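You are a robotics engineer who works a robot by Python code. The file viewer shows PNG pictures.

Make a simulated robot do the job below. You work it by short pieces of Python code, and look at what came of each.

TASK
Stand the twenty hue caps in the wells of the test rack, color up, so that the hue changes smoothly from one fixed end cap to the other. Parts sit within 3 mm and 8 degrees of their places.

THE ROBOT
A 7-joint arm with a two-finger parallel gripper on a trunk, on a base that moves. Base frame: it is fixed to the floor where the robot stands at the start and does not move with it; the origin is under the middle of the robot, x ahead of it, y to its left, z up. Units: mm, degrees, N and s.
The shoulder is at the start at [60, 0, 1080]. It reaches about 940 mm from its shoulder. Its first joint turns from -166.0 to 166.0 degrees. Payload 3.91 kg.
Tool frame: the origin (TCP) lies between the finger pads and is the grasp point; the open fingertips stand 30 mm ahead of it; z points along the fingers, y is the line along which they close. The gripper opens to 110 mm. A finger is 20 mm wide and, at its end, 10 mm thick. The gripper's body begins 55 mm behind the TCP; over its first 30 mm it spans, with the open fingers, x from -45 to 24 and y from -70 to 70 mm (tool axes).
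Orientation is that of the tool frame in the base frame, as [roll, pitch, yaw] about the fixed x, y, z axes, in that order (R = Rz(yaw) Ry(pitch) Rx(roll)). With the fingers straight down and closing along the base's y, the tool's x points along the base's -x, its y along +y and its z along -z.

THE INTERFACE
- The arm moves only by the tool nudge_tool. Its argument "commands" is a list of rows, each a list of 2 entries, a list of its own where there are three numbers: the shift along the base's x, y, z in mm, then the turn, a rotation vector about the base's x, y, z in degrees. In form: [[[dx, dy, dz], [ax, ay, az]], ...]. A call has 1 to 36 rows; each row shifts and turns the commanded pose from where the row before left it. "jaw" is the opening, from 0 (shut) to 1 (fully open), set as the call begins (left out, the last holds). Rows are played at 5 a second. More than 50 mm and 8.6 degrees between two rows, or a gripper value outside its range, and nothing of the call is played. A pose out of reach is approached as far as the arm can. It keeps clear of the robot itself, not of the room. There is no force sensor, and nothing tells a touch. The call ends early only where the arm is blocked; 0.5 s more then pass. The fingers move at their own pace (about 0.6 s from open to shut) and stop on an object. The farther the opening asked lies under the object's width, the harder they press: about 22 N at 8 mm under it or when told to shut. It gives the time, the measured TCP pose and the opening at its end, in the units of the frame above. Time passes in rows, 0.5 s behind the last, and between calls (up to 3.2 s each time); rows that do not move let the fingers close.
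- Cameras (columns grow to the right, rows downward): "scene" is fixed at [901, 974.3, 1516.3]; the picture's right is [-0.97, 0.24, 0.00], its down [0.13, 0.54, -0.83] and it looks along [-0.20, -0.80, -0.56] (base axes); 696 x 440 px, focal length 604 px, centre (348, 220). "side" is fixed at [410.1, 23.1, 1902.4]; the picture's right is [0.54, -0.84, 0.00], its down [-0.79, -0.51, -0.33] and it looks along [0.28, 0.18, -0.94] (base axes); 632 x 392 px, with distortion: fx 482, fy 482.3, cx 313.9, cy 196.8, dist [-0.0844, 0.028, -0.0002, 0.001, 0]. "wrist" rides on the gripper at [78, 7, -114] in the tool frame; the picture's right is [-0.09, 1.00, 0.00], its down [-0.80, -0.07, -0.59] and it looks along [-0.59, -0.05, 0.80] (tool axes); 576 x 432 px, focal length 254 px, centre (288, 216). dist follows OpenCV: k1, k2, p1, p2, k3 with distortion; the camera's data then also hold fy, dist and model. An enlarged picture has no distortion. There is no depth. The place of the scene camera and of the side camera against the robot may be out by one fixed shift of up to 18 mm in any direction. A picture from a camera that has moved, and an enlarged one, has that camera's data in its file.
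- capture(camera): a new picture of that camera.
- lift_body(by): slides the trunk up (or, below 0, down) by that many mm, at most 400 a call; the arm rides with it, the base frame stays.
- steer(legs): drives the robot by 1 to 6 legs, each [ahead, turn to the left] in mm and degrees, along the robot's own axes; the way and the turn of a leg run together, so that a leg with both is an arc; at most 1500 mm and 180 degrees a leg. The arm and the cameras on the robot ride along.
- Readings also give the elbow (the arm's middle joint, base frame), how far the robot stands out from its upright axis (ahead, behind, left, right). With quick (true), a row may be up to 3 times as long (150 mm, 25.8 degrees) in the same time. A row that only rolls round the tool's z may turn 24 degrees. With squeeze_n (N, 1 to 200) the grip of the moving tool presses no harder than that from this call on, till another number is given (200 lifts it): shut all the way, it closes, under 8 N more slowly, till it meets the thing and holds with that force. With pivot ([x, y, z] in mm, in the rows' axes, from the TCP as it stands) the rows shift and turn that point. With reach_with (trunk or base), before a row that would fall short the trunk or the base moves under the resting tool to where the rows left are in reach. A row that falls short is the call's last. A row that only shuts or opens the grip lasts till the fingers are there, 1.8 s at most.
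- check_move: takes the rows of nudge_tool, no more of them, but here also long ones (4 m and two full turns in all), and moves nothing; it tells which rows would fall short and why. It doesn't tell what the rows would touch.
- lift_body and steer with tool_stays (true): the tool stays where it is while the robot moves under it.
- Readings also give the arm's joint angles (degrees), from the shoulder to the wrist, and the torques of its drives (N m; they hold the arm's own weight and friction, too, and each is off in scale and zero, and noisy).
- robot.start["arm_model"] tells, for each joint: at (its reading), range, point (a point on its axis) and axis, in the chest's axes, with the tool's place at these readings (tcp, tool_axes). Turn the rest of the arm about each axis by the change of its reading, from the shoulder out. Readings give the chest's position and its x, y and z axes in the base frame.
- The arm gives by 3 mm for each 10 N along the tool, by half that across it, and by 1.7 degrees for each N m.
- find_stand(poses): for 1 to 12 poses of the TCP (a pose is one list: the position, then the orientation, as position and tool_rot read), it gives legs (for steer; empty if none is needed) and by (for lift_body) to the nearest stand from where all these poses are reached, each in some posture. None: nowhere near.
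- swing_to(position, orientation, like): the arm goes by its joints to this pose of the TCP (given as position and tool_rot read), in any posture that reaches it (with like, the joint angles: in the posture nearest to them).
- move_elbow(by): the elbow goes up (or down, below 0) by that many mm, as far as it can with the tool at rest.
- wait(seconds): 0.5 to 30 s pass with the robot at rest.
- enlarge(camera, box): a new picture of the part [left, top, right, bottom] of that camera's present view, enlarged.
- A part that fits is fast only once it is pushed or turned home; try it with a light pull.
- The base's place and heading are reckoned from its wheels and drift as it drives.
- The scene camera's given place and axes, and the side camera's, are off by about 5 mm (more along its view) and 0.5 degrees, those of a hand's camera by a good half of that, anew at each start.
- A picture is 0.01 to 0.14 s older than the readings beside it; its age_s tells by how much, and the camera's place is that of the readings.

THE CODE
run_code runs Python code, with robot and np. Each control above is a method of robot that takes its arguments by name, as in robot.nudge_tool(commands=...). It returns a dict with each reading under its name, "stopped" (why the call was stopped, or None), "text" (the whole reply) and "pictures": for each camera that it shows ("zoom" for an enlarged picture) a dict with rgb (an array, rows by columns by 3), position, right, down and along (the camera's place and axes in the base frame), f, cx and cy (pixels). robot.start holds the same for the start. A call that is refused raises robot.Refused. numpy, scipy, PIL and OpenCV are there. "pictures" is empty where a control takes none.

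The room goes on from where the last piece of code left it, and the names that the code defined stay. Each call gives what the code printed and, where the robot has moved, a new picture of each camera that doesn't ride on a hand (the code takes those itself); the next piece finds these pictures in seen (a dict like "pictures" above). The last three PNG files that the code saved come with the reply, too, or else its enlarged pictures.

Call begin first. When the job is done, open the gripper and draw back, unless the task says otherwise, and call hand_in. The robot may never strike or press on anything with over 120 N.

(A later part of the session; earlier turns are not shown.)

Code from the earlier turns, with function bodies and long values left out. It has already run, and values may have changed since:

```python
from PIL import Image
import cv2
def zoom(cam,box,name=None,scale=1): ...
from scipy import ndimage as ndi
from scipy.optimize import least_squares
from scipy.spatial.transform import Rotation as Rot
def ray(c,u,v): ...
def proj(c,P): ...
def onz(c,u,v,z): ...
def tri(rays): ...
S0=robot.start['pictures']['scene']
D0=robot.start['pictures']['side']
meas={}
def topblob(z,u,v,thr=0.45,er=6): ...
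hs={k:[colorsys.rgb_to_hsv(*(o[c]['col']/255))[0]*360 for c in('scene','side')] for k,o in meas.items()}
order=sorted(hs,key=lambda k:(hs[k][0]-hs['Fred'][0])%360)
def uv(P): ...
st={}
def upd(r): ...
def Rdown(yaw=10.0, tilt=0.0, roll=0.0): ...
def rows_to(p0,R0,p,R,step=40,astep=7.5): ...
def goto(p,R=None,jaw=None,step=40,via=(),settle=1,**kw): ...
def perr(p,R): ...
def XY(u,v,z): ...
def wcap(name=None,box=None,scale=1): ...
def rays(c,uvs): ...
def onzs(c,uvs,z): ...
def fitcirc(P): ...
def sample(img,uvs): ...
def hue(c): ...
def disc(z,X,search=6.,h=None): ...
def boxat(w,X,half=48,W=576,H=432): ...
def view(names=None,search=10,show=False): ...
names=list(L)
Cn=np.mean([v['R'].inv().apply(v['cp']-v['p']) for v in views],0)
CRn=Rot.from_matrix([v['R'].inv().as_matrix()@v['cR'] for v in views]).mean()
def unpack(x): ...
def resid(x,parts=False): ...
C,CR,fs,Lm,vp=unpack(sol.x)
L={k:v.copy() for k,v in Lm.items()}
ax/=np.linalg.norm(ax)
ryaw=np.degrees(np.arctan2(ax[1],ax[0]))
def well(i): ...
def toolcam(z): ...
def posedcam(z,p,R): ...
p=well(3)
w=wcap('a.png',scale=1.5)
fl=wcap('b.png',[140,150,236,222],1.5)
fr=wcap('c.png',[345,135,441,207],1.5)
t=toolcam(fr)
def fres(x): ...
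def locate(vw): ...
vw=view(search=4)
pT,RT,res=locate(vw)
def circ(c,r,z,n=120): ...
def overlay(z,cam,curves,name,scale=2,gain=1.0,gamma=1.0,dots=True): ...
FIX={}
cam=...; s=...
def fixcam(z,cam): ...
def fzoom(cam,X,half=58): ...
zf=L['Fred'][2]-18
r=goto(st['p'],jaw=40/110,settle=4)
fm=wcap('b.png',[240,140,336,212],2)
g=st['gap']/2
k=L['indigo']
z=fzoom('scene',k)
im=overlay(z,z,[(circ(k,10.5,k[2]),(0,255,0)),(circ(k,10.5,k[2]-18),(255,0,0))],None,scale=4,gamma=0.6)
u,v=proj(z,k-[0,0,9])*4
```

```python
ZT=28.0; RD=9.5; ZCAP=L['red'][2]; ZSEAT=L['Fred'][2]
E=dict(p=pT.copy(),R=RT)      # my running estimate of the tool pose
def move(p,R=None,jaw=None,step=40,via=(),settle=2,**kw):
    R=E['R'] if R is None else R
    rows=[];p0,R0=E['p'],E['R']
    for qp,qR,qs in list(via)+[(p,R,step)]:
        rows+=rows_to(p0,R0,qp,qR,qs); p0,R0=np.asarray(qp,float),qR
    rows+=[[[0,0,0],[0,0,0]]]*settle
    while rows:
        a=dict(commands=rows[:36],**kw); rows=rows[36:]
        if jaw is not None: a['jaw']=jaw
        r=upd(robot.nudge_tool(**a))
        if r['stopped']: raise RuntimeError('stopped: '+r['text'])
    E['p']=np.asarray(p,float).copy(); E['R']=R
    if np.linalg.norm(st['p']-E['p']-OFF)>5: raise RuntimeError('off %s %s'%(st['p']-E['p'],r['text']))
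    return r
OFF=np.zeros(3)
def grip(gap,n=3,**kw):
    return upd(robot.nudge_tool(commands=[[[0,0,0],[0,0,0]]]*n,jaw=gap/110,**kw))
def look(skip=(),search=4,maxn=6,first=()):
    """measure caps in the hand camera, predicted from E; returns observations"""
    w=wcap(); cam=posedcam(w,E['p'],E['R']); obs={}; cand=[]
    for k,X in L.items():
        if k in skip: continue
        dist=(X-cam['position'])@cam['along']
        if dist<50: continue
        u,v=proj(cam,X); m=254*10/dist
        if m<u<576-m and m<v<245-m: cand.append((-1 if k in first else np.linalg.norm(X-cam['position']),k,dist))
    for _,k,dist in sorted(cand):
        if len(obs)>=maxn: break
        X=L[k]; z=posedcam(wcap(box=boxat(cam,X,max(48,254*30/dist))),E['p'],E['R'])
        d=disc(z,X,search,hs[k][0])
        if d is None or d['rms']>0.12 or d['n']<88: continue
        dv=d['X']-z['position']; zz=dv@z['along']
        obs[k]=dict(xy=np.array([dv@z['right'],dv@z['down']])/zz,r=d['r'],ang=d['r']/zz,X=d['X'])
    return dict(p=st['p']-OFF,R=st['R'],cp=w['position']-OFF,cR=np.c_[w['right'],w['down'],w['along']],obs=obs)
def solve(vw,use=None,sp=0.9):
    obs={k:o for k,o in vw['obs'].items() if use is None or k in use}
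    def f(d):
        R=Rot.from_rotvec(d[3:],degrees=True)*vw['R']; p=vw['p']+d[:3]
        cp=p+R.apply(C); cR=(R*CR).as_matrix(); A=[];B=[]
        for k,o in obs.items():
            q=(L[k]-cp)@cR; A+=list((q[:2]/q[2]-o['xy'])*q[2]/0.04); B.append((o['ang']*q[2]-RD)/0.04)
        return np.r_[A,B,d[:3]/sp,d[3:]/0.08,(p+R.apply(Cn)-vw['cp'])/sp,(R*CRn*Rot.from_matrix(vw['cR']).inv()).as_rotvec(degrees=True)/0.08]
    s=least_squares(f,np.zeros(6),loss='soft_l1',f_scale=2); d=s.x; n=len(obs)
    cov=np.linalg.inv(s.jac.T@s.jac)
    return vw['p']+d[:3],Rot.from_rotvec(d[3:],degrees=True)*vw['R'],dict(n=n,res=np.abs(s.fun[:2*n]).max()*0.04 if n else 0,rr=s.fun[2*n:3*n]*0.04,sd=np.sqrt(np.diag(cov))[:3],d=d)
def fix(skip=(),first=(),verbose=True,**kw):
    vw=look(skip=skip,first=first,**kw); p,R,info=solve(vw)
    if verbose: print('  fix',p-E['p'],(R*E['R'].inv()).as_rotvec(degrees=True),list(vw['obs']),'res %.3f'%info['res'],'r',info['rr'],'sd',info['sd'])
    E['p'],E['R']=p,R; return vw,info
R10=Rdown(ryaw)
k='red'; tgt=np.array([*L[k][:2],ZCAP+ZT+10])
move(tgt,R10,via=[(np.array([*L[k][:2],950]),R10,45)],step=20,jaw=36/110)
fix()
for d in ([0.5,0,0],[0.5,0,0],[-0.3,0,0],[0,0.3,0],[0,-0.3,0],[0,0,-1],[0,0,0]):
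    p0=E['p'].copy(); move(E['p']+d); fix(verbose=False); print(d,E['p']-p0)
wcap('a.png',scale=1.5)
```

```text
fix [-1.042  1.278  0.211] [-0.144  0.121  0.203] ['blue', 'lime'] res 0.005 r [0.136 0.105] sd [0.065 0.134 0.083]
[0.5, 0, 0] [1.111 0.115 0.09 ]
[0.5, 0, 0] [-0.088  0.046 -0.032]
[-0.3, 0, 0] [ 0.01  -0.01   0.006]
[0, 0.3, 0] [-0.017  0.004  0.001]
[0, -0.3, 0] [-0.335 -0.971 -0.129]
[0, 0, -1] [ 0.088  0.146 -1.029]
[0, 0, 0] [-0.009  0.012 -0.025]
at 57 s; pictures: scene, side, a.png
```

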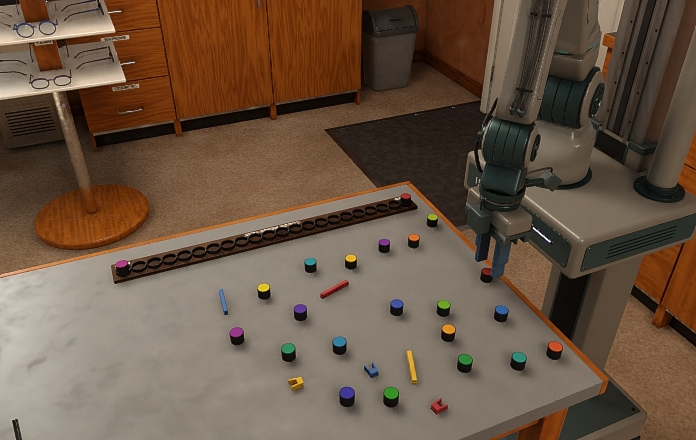

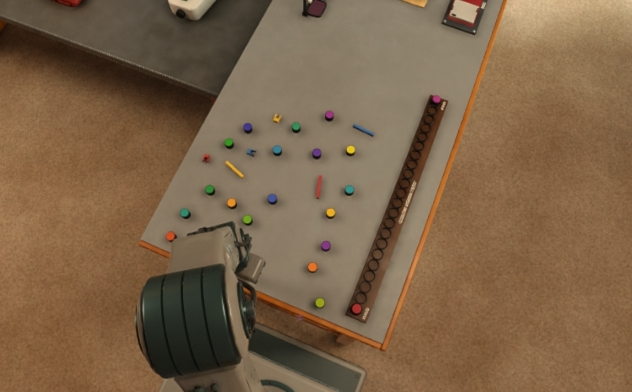

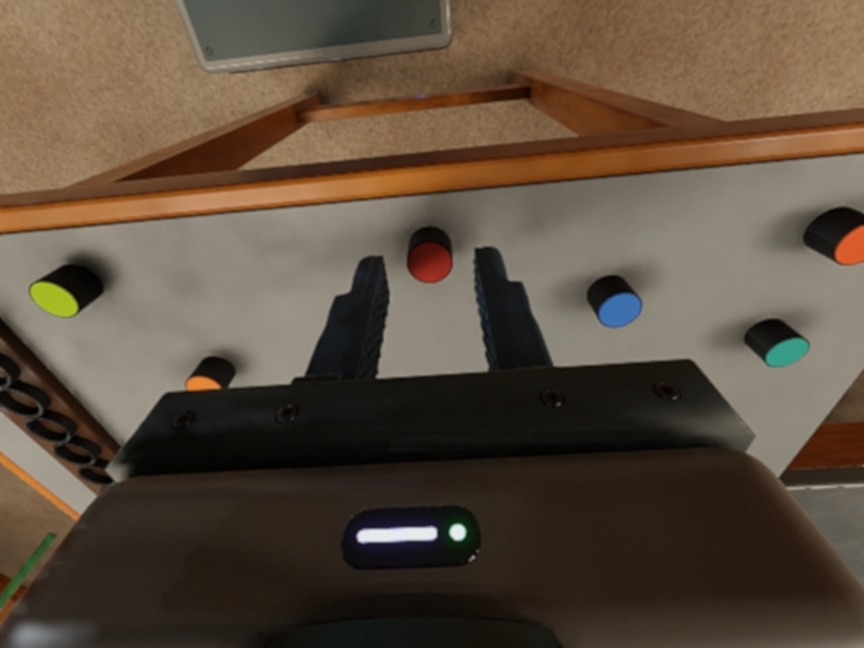

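```python
w=wcap(); cam=posedcam(w,E['p'],E['R'])
z=posedcam(wcap('a.png',box=boxat(cam,L['red'])),E['p'],E['R'])
print(disc(z,L['red'],4,hs['red'][0]))
# repeatability: up 8 mm with a small lateral change, then down again
for d in ([0,0,0],[0,0,0],[0.4,0,0],[0,0,0],[0,0.4,0],[0,0,0],[-0.4,-0.4,0],[0,0,0]):
    p0=E['p'].copy(); d=np.array(d,float)
    move(p0+d,via=[(p0+d+[0,0,8],E['R'],8)],step=4); fix(verbose=False); print(d,E['p']-p0,st['r']['joint angles'],st['r']['chest position'])
```

```text
{'X': array([501.475, 248.579, 869.852]), 'r': np.float64(8.182731397922687), 'rms': np.float64(1.1926190948893616), 'n': 75, 'col': array([113.715,  29.109,  20.425], dtype=float32)}
[0. 0. 0.] [-0.027  0.372 -0.572] [-30.3, 18.7, 4.5, 141.6, -4.5, 19.9, 39.2] [218.3, 20.6, 1079.5]
[0. 0. 0.] [-0.174 -0.31  -0.164] [-30.3, 18.6, 4.5, 141.7, -4.4, 19.9, 39.2] [218.2, 20.6, 1079.5]
[0.4 0.  0. ] [0.645 0.159 0.148] [-30.3, 18.7, 4.5, 141.5, -4.4, 20.0, 39.1] [218.3, 20.6, 1079.5]
[0. 0. 0.] [ 0.042  0.535 -0.014] [-30.3, 18.7, 4.5, 141.5, -4.4, 20.0, 39.1] [218.3, 20.6, 1079.5]
[0.  0.4 0. ] [-0.236  0.304  0.123] [-30.4, 18.7, 4.4, 141.5, -4.4, 20.1, 39.2] [218.3, 20.6, 1079.5]
[0. 0. 0.] [-0.337 -0.529  0.226] [-30.4, 18.6, 4.4, 141.5, -4.4, 20.1, 39.1] [218.2, 20.6, 1079.5]
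[-0.4 -0.4  0. ] [-0.103 -0.06  -0.041] [-30.4, 18.6, 4.4, 141.6, -4.4, 20.0, 39.1] [218.3, 20.6, 1079.5]
[0. 0. 0.] [ 0.149 -0.364  0.185] [-30.3, 18.6, 4.4, 141.6, -4.4, 20.1, 39.0] [218.3, 20.6, 1079.5]
at 66 s; pictures: scene, side, a.png
```

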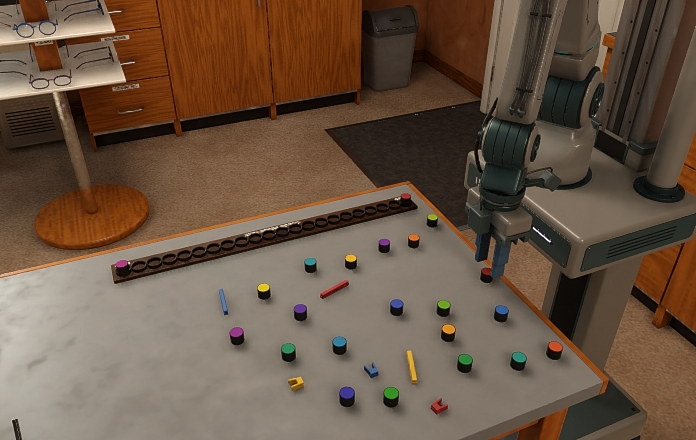

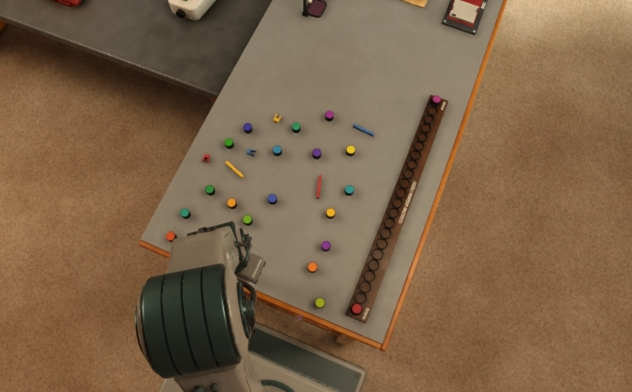

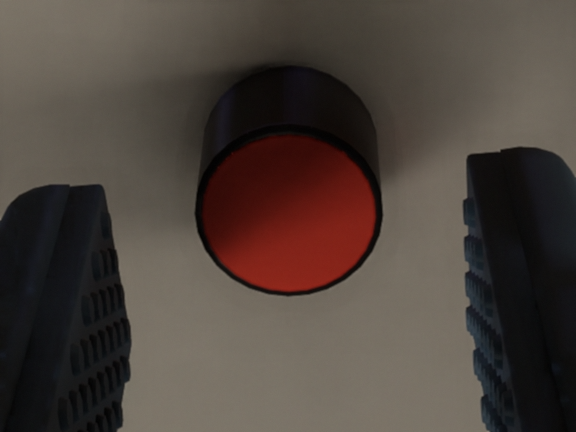

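```python
def disc(z,X,search=6.,h=None,ex=None,ey=None):
    """centre of the coloured disc near X on the plane z=X[2]"""
    img=z['rgb'].astype(np.float32); H,W=img.shape[:2]
    g=np.arange(-search-11,search+11.01,0.25); gx,gy=np.meshgrid(g,g)
    P=np.stack([X[0]+gx,X[1]+gy,np.full_like(gx,X[2])],-1)
    rect=sample(cv2.GaussianBlur(img,(0,0),0.8),proj(z,P))
    sat=rect.max(2)-rect.min(2)
    hh=cv2.cvtColor((rect/255).astype(np.float32),cv2.COLOR_RGB2HSV)[...,0]
    sat=np.minimum(sat/(rect.max(2)+25),0.42)*(np.abs((hh-h+180)%360-180)<16)*np.clip((rect.max(2)-25)/25,0,1)
    k=(np.hypot(*np.meshgrid(np.arange(-44,45),np.arange(-44,45)))).astype(np.float32)
    k=(k<=37)/(k<=37).sum()-0.3*((k>39)&(k<=42))/((k>39)&(k<=42)).sum()
    sc=cv2.filter2D(sat.astype(np.float32),-1,k.astype(np.float32)); sc[np.hypot(gx,gy)>search]=0
    i=np.unravel_index(sc.argmax(),sc.shape); c=P[i][:2].copy()
    if sc.max()<0.15: return None
    a=np.linspace(0,2*np.pi,90,endpoint=False); rr=np.arange(6,12.5,0.05); im=cv2.GaussianBlur(img,(0,0),0.6); rad=9.5
    for it,win in enumerate((1.5,0.7,0.5)):
        Q=np.stack([c[0]+np.cos(a)[:,None]*rr,c[1]+np.sin(a)[:,None]*rr,np.full((len(a),len(rr)),X[2])],-1)
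        q=proj(z,Q); pr=sample(im,q)
        col=np.median(pr[:,:20].reshape(-1,3),0)
        ch=col-col.mean(); ch/=np.linalg.norm(ch)
        lum=pr@np.array([.3,.59,.11]); val=pr@(col/np.linalg.norm(col))
        if it==0: val=pr@ch
        gr=-ndi.gaussian_filter1d(val,3,axis=1,order=1)
        pts=[]
        for j in range(len(a)):
            m=np.abs(rr-rad)<win; b=np.nonzero(m)[0]; b=b[gr[j,b].argmax()]
            if gr[j,b]<0.4 or not(0<b<len(rr)-1): continue
            den=gr[j,b-1]-2*gr[j,b]+gr[j,b+1]; t=np.clip(0.5*(gr[j,b-1]-gr[j,b+1])/den,-1,1) if den<0 else 0
            r_=rr[b]+t*0.05
            if not(2<q[j,b,0]<W-2 and 2<q[j,b,1]<H-2): continue
            pts.append([c[0]+np.cos(a[j])*r_,c[1]+np.sin(a[j])*r_])
        if len(pts)<50: return None
        pts=np.array(pts); keep=np.ones(len(pts),bool)
        for _ in range(4):
            c,rad,res=fitcirc(pts[keep]); res=np.linalg.norm(pts-c,axis=1)-rad
            keep=np.abs(res)<max(0.12,3*1.48*np.median(np.abs(res)))
        if not 8<rad<11: return None
    return dict(X=np.array([c[0],c[1],X[2]]),r=rad,rms=res[keep].std(),n=int(keep.sum()),col=col)
print(disc(z,L['red'],4,hs['red'][0]))
def look(skip=(),search=4,maxn=6,first=(),dbg=False):
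    w=wcap(); cam=posedcam(w,E['p'],E['R']); obs={}; cand=[]
    for k,X in L.items():
        if k in skip: continue
        dist=(X-cam['position'])@cam['along']
        if dist<50: continue
        u,v=proj(cam,X); m=254*10/dist
        if m<u<576-m and m<v<248-m: cand.append((-1 if k in first else np.linalg.norm(X-cam['position']),k,dist))
    for _,k,dist in sorted(cand):
        if len(obs)>=maxn: break
        X=L[k]; z=posedcam(wcap(box=boxat(cam,X,max(48,254*30/dist))),E['p'],E['R'])
        d=disc(z,X,search,hs[k][0])
        if dbg: print('   ',k,d and (d['X']-X,round(d['r'],3),round(d['rms'],3),d['n']))
        if d is None or d['rms']>0.12 or d['n']<78: continue
        dv=d['X']-z['position']; zz=dv@z['along']
        obs[k]=dict(xy=np.array([dv@z['right'],dv@z['down']])/zz,r=d['r'],ang=d['r']/zz,X=d['X'])
    return dict(p=st['p']-OFF,R=st['R'],cp=w['position']-OFF,cR=np.c_[w['right'],w['down'],w['along']],obs=obs)
fix(dbg=True)
```

```text
{'X': array([499.886, 247.217, 869.852]), 'r': np.float64(9.598111991279286), 'rms': np.float64(0.038039601704979255), 'n': 86, 'col': array([97.536, 23.981, 17.045], dtype=float32)}
    red (array([-0.001,  0.126,  0.   ]), np.float64(9.601), np.float64(0.043), 88)
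    blue (array([0.021, 0.001, 0.   ]), np.float64(9.573), np.float64(0.035), 88)
    lime (array([-0.027,  0.019,  0.   ]), np.float64(9.589), np.float64(0.033), 90)
  fix [-0.036 -0.139  0.063] [0.042 0.001 0.035] ['red', 'blue', 'lime'] res 0.019 r [0.105 0.081 0.085] sd [0.047 0.051 0.057]
at 66 s; pictures: 414_zoom.png, 415_zoom.png, 416_zoom.png
```

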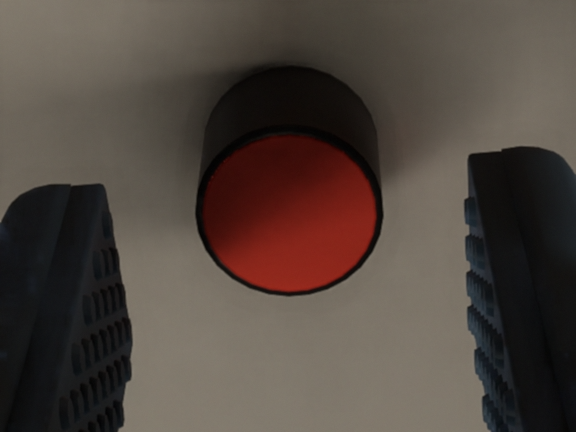

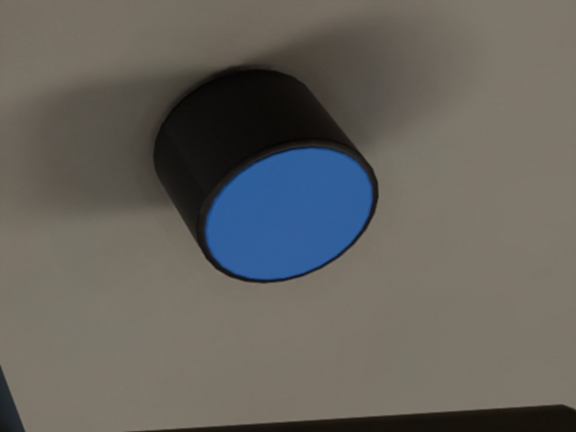

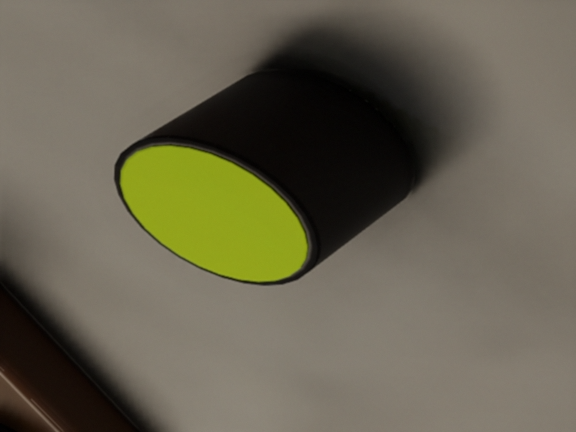

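```python
RD=9.59
GD=9.0
def grasp_pose(k,R,dz=0): return L[k]-R.apply([0.2,0.1,ZT-GD])+[0,0,dz]
k='red'
move(grasp_pose(k,R10),R10,step=5); fix(first=[k])
print('cap in tool',E['R'].inv().apply(L[k]-E['p']))
def crop(z,X,name,w=450,h=350,scale=3,curves=(),gamma=0.7):
    im=overlay(z,z,curves,None,scale=scale,gamma=gamma); u,v=proj(z,X)*scale
    im=im[max(0,int(v)-h):int(v)+h,max(0,int(u)-w):int(u)+w]
    if name: Image.fromarray(im).save(name)
    return im
g=st['gap']/2+10
tips=E['p']+E['R'].apply(np.array([[x,g,ZT] for x in np.linspace(-10,10,20)]))
crop(fzoom('scene',L[k]),L[k],'a.png',curves=[(tips,(0,255,0))])
r=grip(0,n=6,squeeze_n=15); print(r['finger_gap'])
vw=look(first=[k],dbg=True); p,R,info=solve(vw,use=[q for q in vw['obs'] if q!=k]); print(p-E['p'],info)
wcap('b.png',boxat(posedcam(wcap(),p,R),L[k]),1.5)
```

```text
fix [-0.799  0.416  0.058] [-0.156 -0.002  0.239] ['red', 'blue'] res 0.017 r [0.006 0.009] sd [0.084 0.044 0.127]
cap in tool [-0.523 -0.398 19.059]
20.0
    red (array([0.227, 0.438, 0.   ]), np.float64(9.61), np.float64(0.036), 87)
    blue (array([-0.367,  0.53 ,  0.   ]), np.float64(9.558), np.float64(0.047), 90)
[ 0.175 -0.814 -0.016] {'n': 1, 'res': np.float64(0.000715285660914219), 'rr': array([-0.011]), 'sd': array([0.28 , 0.276, 0.373]), 'd': array([-0.522, -0.958,  0.294,  0.091, -0.003,  0.026])}
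at 70 s; pictures: scene, side, a.png, b.png
```

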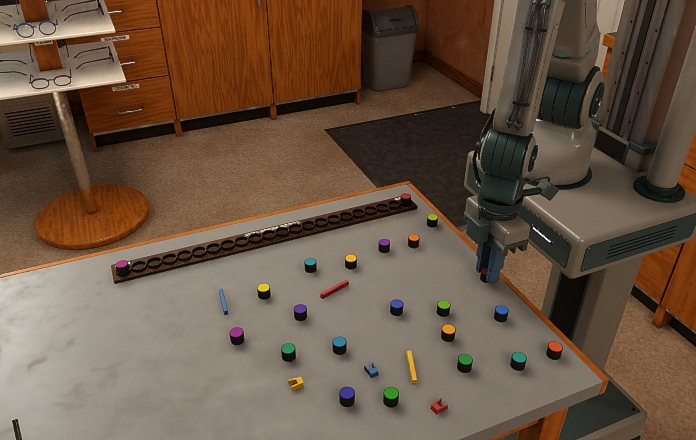

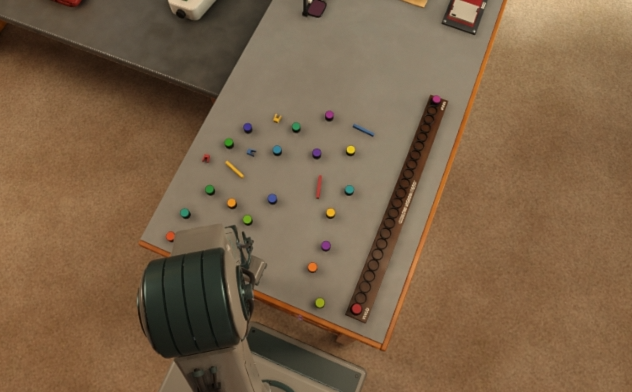

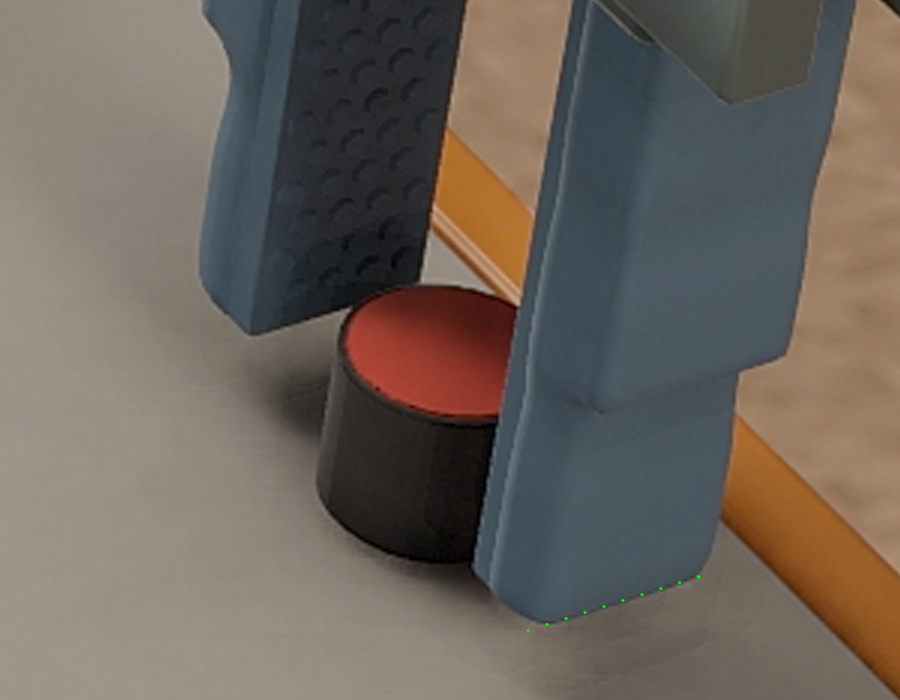

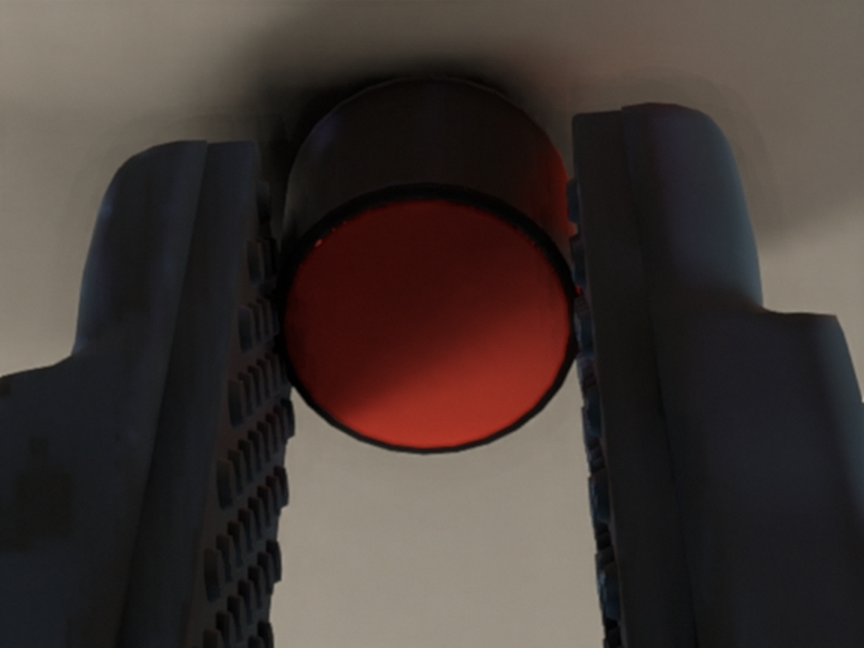

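```python
R0=Rdown(0)
def held(k,zt,name=None):
    """top centre of the held cap in the tool frame, taking its depth as zt"""
    cam=posedcam(robot.start['pictures']['wrist'],np.zeros(3),R0); X=R0.apply([0,0,zt])
    z=posedcam(wcap(name,box=boxat(cam,X)),np.zeros(3),R0)
    d=disc(z,X,5,hs[k][0])
    if d is None: return None
    return R0.inv().apply(d['X']),d['r'],d['rms'],d['n']
E['p'],E['R']=p,R
zt=E['R'].inv().apply(L[k]-E['p'])[2]
h0=held(k,zt); print(h0)
Lsrc={k:L.pop(k)}
ZH=945
move(E['p']+[0,0,15],step=8); h1=held(k,zt); print(h1,st['gap'])
H=h1[0]
def place_pose(i,H,R,dz): return well(i)+[0,0,dz]-R.apply(H)
def cap_err(i,H):
    bot=E['p']+E['R'].apply(H+[0,0,18]); d=bot-(well(i)-[0,0,18]); return np.array([d@ax,d@np.cross([0,0,1],ax),d[2]])
t=place_pose(1,H,R10,14)
move(t,R10,via=[(np.array([*E['p'][:2],ZH]),R10,30),(np.array([*t[:2],ZH]),R10,45)],step=20)
fix(dbg=True); print(cap_err(1,H), held(k,zt))
wcap('a.png',scale=1.5)
```

```text
(array([-0.807, -0.005, 19.043]), np.float64(9.612250360644103), np.float64(0.041447642700791335), 88)
(array([-0.787, -0.006, 19.043]), np.float64(9.618321475686221), np.float64(0.06375048811679204), 90) 20.0
    Fred (array([-0.404, -0.99 ,  0.   ]), np.float64(9.685), np.float64(0.098), 90)
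    lime (array([-0.739, -1.217,  0.   ]), np.float64(9.598), np.float64(0.028), 88)
    orange (array([-1.011, -1.021,  0.   ]), np.float64(9.616), np.float64(0.034), 85)
  fix [0.406 0.875 0.063] [ 0.038 -0.006 -0.254] ['Fred', 'lime', 'orange'] res 0.019 r [0.099 0.015 0.034] sd [0.056 0.045 0.119]
[ 0.558  0.813 14.063] (array([-0.837, -0.015, 19.043]), np.float64(9.62897763245046), np.float64(0.08286746893784303), 90)
at 73 s; pictures: scene, side, a.png
```

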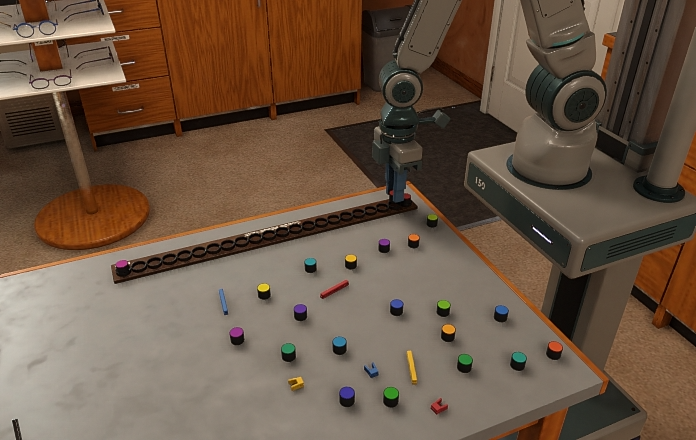

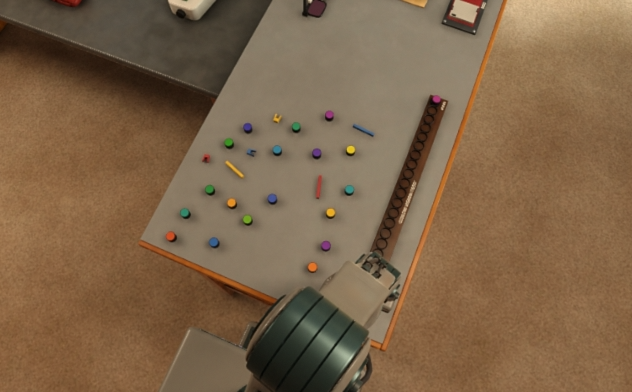

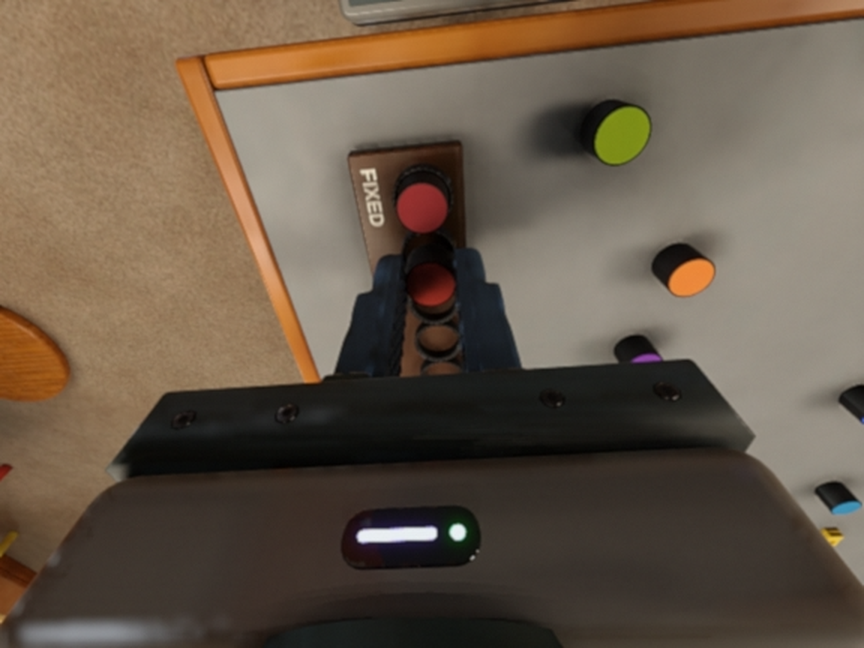

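```python
def align(i,H,dz=8.5,tol=0.35,n=8):
    for it in range(n):
        t=place_pose(i,H,E['R'],dz)
        if it==0: move(t,E['R'],step=3)
        else: move(t,E['R'],via=[(t+[0,0,5],E['R'],6)],step=3)
        vw,info=fix(verbose=False); e=cap_err(i,H)
        print('   align',it,e,list(vw['obs']),'res %.2f'%info['res'],info['sd'])
        if np.hypot(*e[:2])<tol and info['n']>=1: return True
    return False
print(align(1,H))
crop(fzoom('scene',well(1)),well(1),'a.png',scale=4)
z=posedcam(wcap(box=boxat(posedcam(wcap(),E['p'],E['R']),well(1))),E['p'],E['R'])
overlay(z,z,[(circ(well(j),13,ZSEAT-11.3),(255,255,0)) for j in (0,1,2)]+[(circ(E['p']+E['R'].apply(H+[0,0,17.3]),10.5,(E['p']+E['R'].apply(H+[0,0,17.3]))[2]),(0,255,0))],'b.png',gamma=0.5);
```

```text
align 0 [-0.927 -0.283  8.392] ['lime', 'orange'] res 0.01 [0.071 0.093 0.198]
   align 1 [0.546 0.353 8.369] ['Fred', 'lime', 'orange'] res 0.01 [0.054 0.042 0.118]
   align 2 [ 0.054 -0.356  8.296] ['Fred', 'lime', 'orange'] res 0.03 [0.054 0.042 0.117]
   align 3 [0.333 0.082 8.501] ['Fred', 'lime', 'orange'] res 0.03 [0.054 0.043 0.117]
True
at 77 s; pictures: scene, side, a.png, b.png
```

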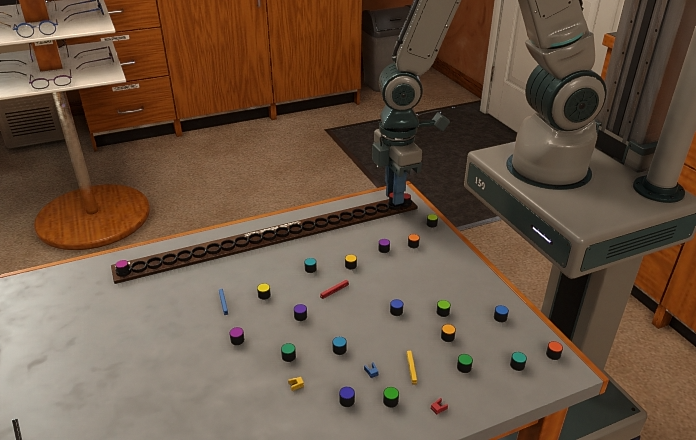

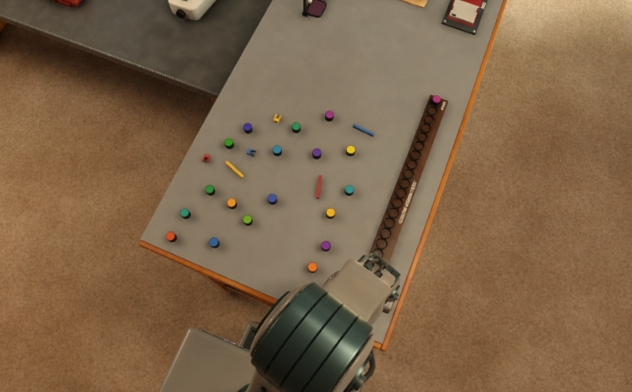

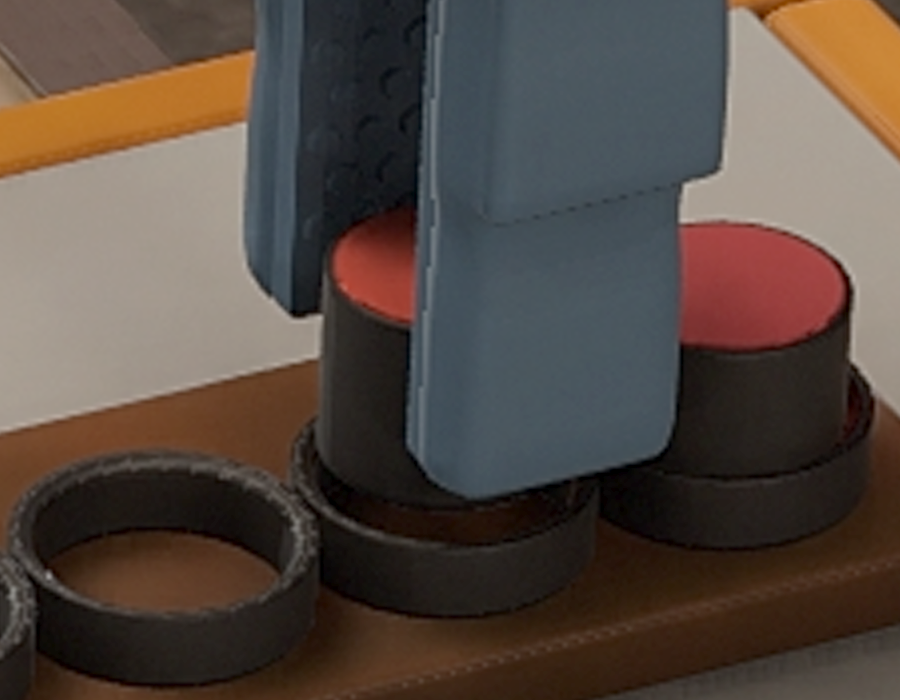

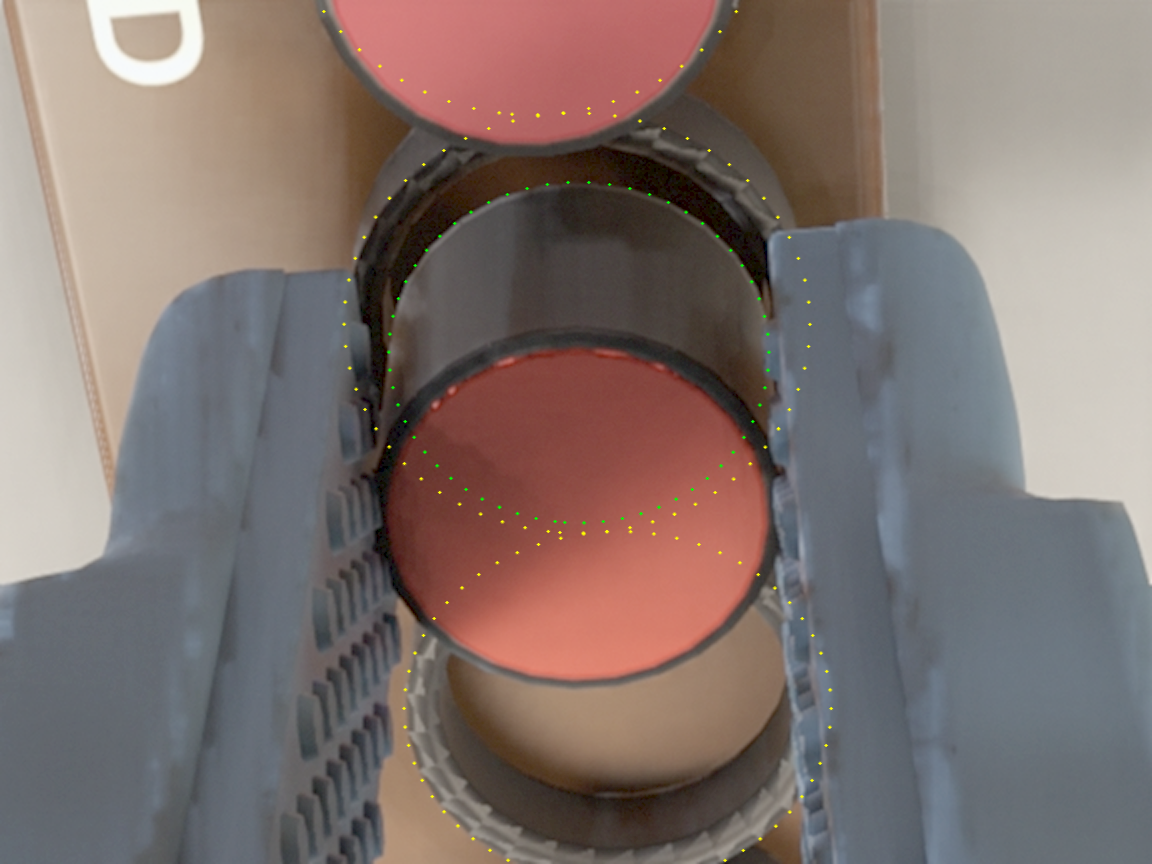

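```python
def down_to(i,H,dz):
    e=cap_err(i,H); move(E['p']+[0,0,dz-e[2]],step=2)
    vw,info=fix(verbose=False); return cap_err(i,H),info
e,info=down_to(1,H,4.5); print(e,held(k,zt),st['r']['joint torques'])
e,info=down_to(1,H,0.3); print(e,held(k,zt),st['r']['joint torques'])
crop(fzoom('scene',well(1)),well(1),'a.png',scale=4);
```

```text
[-0.291 -0.25   4.89 ] (array([-0.842, -0.017, 19.043]), np.float64(9.629196050442477), np.float64(0.07691392460251971), 90) [-0.6, -11.9, -0.5, -3.96, -0.03, 0.0, 0.04]
[-0.213  0.201  0.217] (array([-0.893, -0.012, 19.043]), np.float64(9.601779168741455), np.float64(0.027857031959698058), 78) [-0.14, -11.98, -0.16, -3.99, 0.03, 0.04, 0.0]
at 80 s; pictures: scene, side, a.png
```

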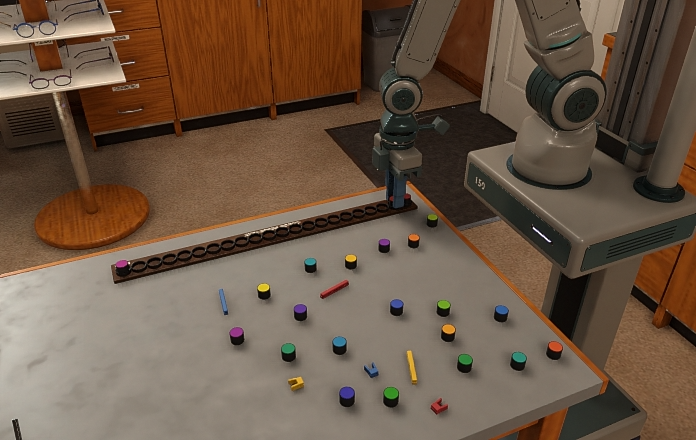

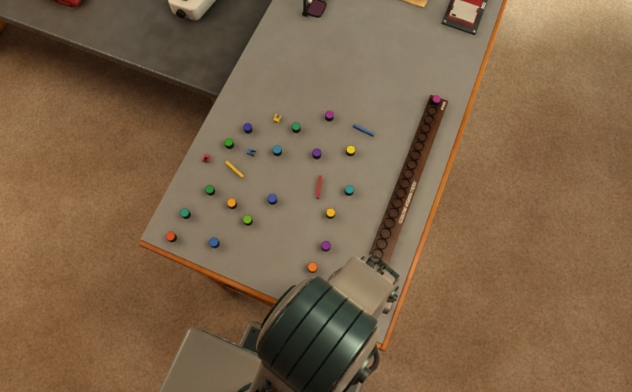

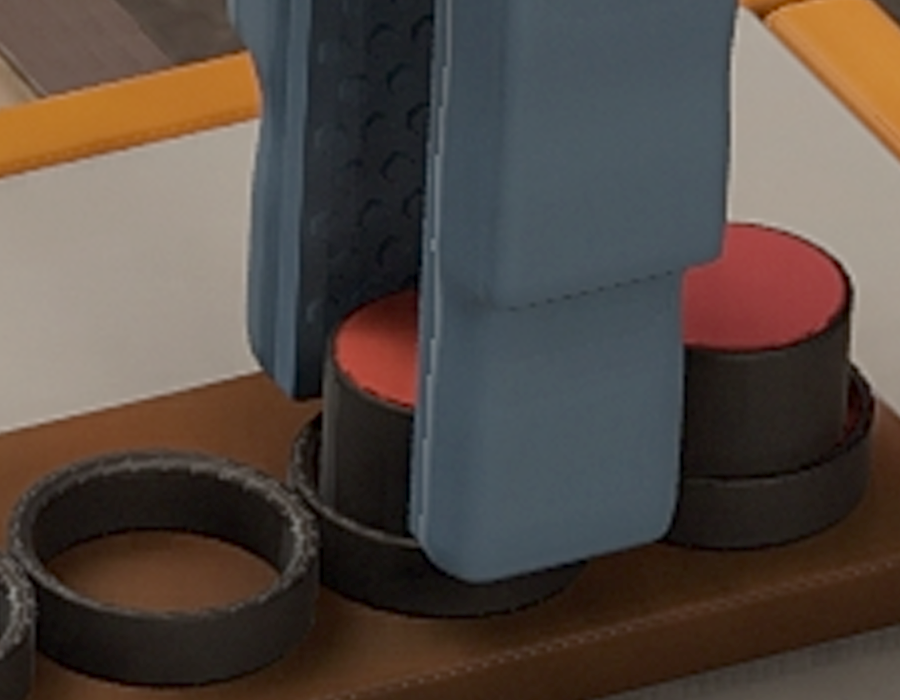

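```python
placed={}
def release(k,i):
    grip(34,n=3)
    move(E['p']+[0,0,20],via=[],step=7,settle=0)
    move(np.array([*E['p'][:2],ZH]),step=25,settle=3)
    vw,info=fix(verbose=False)
    cam=posedcam(wcap(),E['p'],E['R']); z=posedcam(wcap(box=boxat(cam,well(i))),E['p'],E['R'])
    d=disc(z,well(i),4,hs[k][0])
    e=d['X']-well(i); print('  placed',k,i,'off',np.array([e@ax,e@np.cross([0,0,1],ax)]),'r %.2f rms %.2f'%(d['r'],d['rms']),d['n'],'fix',list(vw['obs']),'res %.2f'%info['res'])
    L[k]=d['X']; placed[k]=i
    return np.linalg.norm(e)
release('red',1)
z=fzoom('scene',well(1)); d=disc(z,well(1),4,hs['red'][0]); print(d['X']-well(1),d); d=disc(z,well(0),4,hs['Fred'][0]); print(d['X']-well(0))
crop(z,well(1),'a.png',scale=4);
```

```text
placed red 1 off [-0.172  0.277] r 9.64 rms 0.04 86 fix ['Fred', 'lime', 'orange', 'purple'] res 0.02
[-0.177  0.422  0.   ] {'X': array([589.507,   2.733, 877.725]), 'r': np.float64(9.53980642834472), 'rms': np.float64(0.124477497593958), 'n': 90, 'col': array([186.025,  55.284,  37.965], dtype=float32)}
[0.111 0.335 0.   ]
at 83 s; pictures: scene, side, a.png
```

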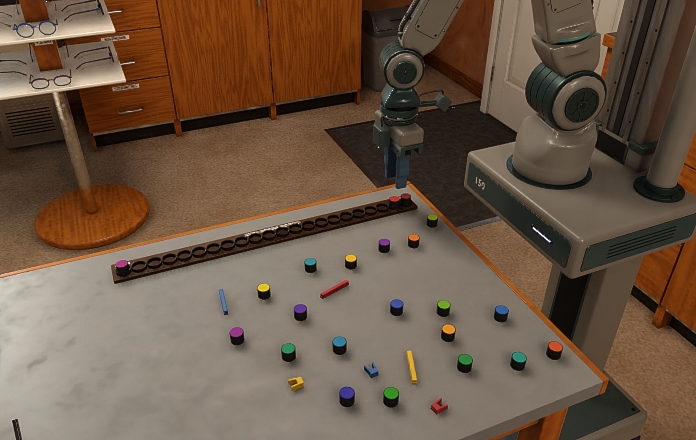

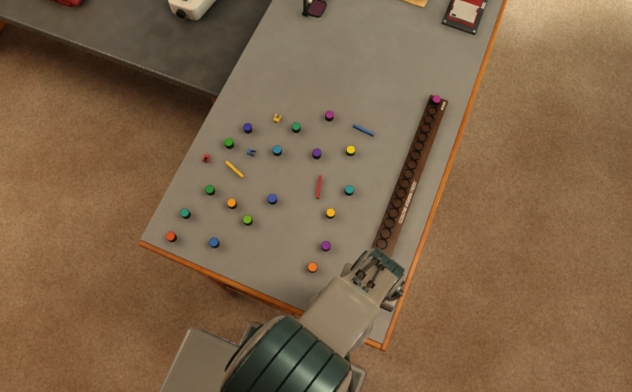

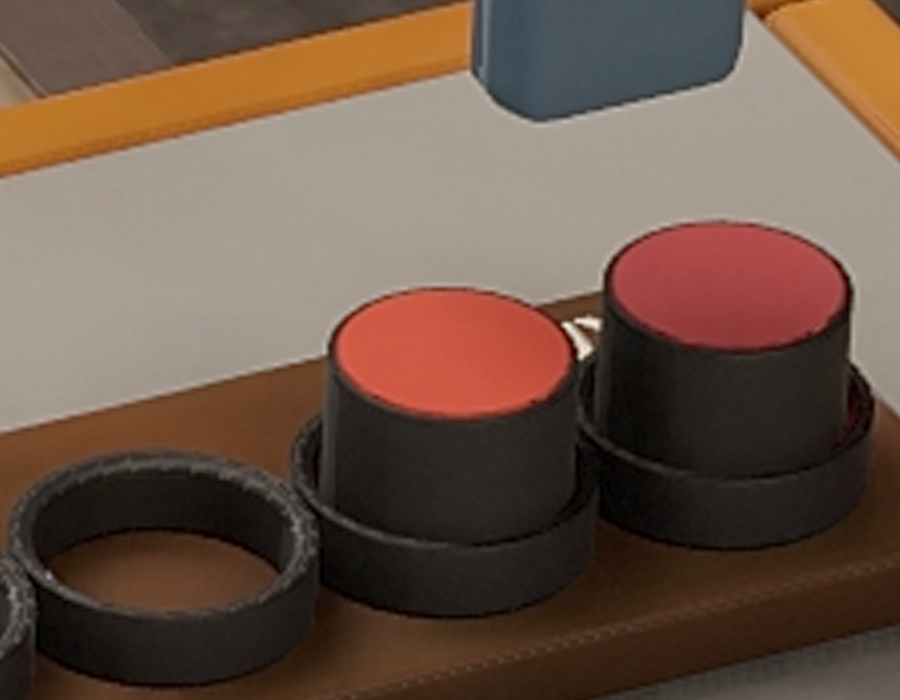

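```python
seq=order[1:-1]; print(seq)
G={}
def pick(k,R=None):
    R=R10 if R is None else R
    t=grasp_pose(k,R,dz=GD+10)
    move(t,R,via=[(np.array([*E['p'][:2],max(ZH,E['p'][2])]),E['R'],30),(np.array([*t[:2],ZH]),R,45)],step=20,jaw=34/110,settle=3)
    vw,info=fix(first=[k],verbose=False)
    if k not in vw['obs'] or info['res']>0.4: raise RuntimeError('cap not seen %s %s'%(list(vw['obs']),info))
    for it in range(3):
        move(grasp_pose(k,R),R,step=6,via=[] if it==0 else [(grasp_pose(k,R,4),R,6)])
        vw,info=fix(first=[k],verbose=False)
        c=E['R'].inv().apply(L[k]-E['p'])
        if k in vw['obs'] and abs(c[0])<1.8 and abs(c[1])<1.3 and abs(c[2]-(ZT-GD))<0.8: break
    else: raise RuntimeError('bad grasp pose %s'%c)
    r=grip(0,n=6,squeeze_n=15)
    if not 19<r['finger_gap']<21.5: raise RuntimeError('gap %s'%r['finger_gap'])
    zt=c[2]; h0=held(k,zt)
    Lsrc[k]=L.pop(k)
    move(E['p']+[0,0,15],step=8); h1=held(k,zt)
    print('  picked',k,c,list(vw['obs']),'gap',st['gap'],'held',h1[0],'r %.2f'%h1[1],'shift',h1[0]-h0[0],st['r']['joint angles'])
    if np.linalg.norm(h1[0]-h0[0])>0.4 or abs(h1[1]-RD)>0.13: raise RuntimeError('held cap moved')
    G.update(k=k,H=h1[0],zt=zt)
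def align(i,H,dz=8.5,tol=0.4,n=10):
    for it in range(n):
        t=place_pose(i,H,E['R'],dz)
        if it==0: move(t,E['R'],step=3)
        else:
            t[:2]=E['p'][:2]+0.6*(t[:2]-E['p'][:2])
            move(t,E['R'],via=[(t+[0,0,5],E['R'],6)],step=3)
        vw,info=fix(verbose=False); e=cap_err(i,H)
        if np.hypot(*e[:2])<tol and info['n']>=2 and info['res']<0.15:
            print('  aligned after',it+1,e,list(vw['obs']),'res %.2f'%info['res']); return True
    print(e,info); return False
def place(i,R=None):
    R=R10 if R is None else R
    k,H,zt=G['k'],G['H'],G['zt']
    t=place_pose(i,H,R,14)
    move(t,R,via=[(np.array([*E['p'][:2],ZH]),E['R'],30),(np.array([*t[:2],ZH]),R,45)],step=20,settle=3)
    vw,info=fix(verbose=False)
    if info['n']<2: raise RuntimeError('no fix')
    h=held(k,zt)
    if np.linalg.norm(h[0]-H)>0.4: raise RuntimeError('held cap moved %s'%(h,))
    insert(i)
def insert(i):
    k,H,zt=G['k'],G['H'],G['zt']
    if not align(i,H): raise RuntimeError('no alignment')
    e1,info=down_to(i,H,4.3); h1=held(k,zt)
    if e1[2]>5.4 or np.linalg.norm(h1[0]-H)>0.5:
        move(E['p']+[0,0,6],step=3); raise RuntimeError('stuck at rim %s %s'%(e1,h1))
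    e2,info=down_to(i,H,0.3); h2=held(k,zt)
    print('  down',e1,e2,'slip',h2[0]-H)
    if e2[2]>1.2 or np.linalg.norm(h2[0]-H)>0.6: raise RuntimeError('not seated')
    if release(k,i)>1.0: raise RuntimeError('off centre')
def do(i):
    k=seq[i-1]; print(i,k); pick(k); place(i)
do(2)
crop(fzoom('scene',well(2)),well(2),'a.png',scale=3);
```

```text
['red', 'redor', 'orange', 'orange2', 'amber', 'yellow', 'lime', 'ygreen', 'green', 'green2', 'seagreen', 'teal', 'cyan', 'skyblue', 'blue', 'royal', 'indigo', 'violet', 'purple', 'magenta']
2 redor
  picked redor [ 0.248  0.568 18.949] ['redor', 'blue'] gap 20.1 held [ 0.192  0.03  18.949] r 9.61 shift [-0.011 -0.006  0.   ] [-48.6, 31.3, 6.1, 116.9, -6.1, 32.0, 58.9]
  aligned after 1 [-0.325  0.151  8.602] ['Fred', 'red', 'lime', 'orange', 'purple'] res 0.03
  down [-0.012  0.187  5.345] [ 0.359  0.364 -0.146] slip [-0.044 -0.024  0.   ]
  placed redor 2 off [0.264 0.299] r 9.64 rms 0.03 88 fix ['Fred', 'red', 'lime', 'orange', 'purple'] res 0.02
at 100 s; pictures: scene, side, a.png
```

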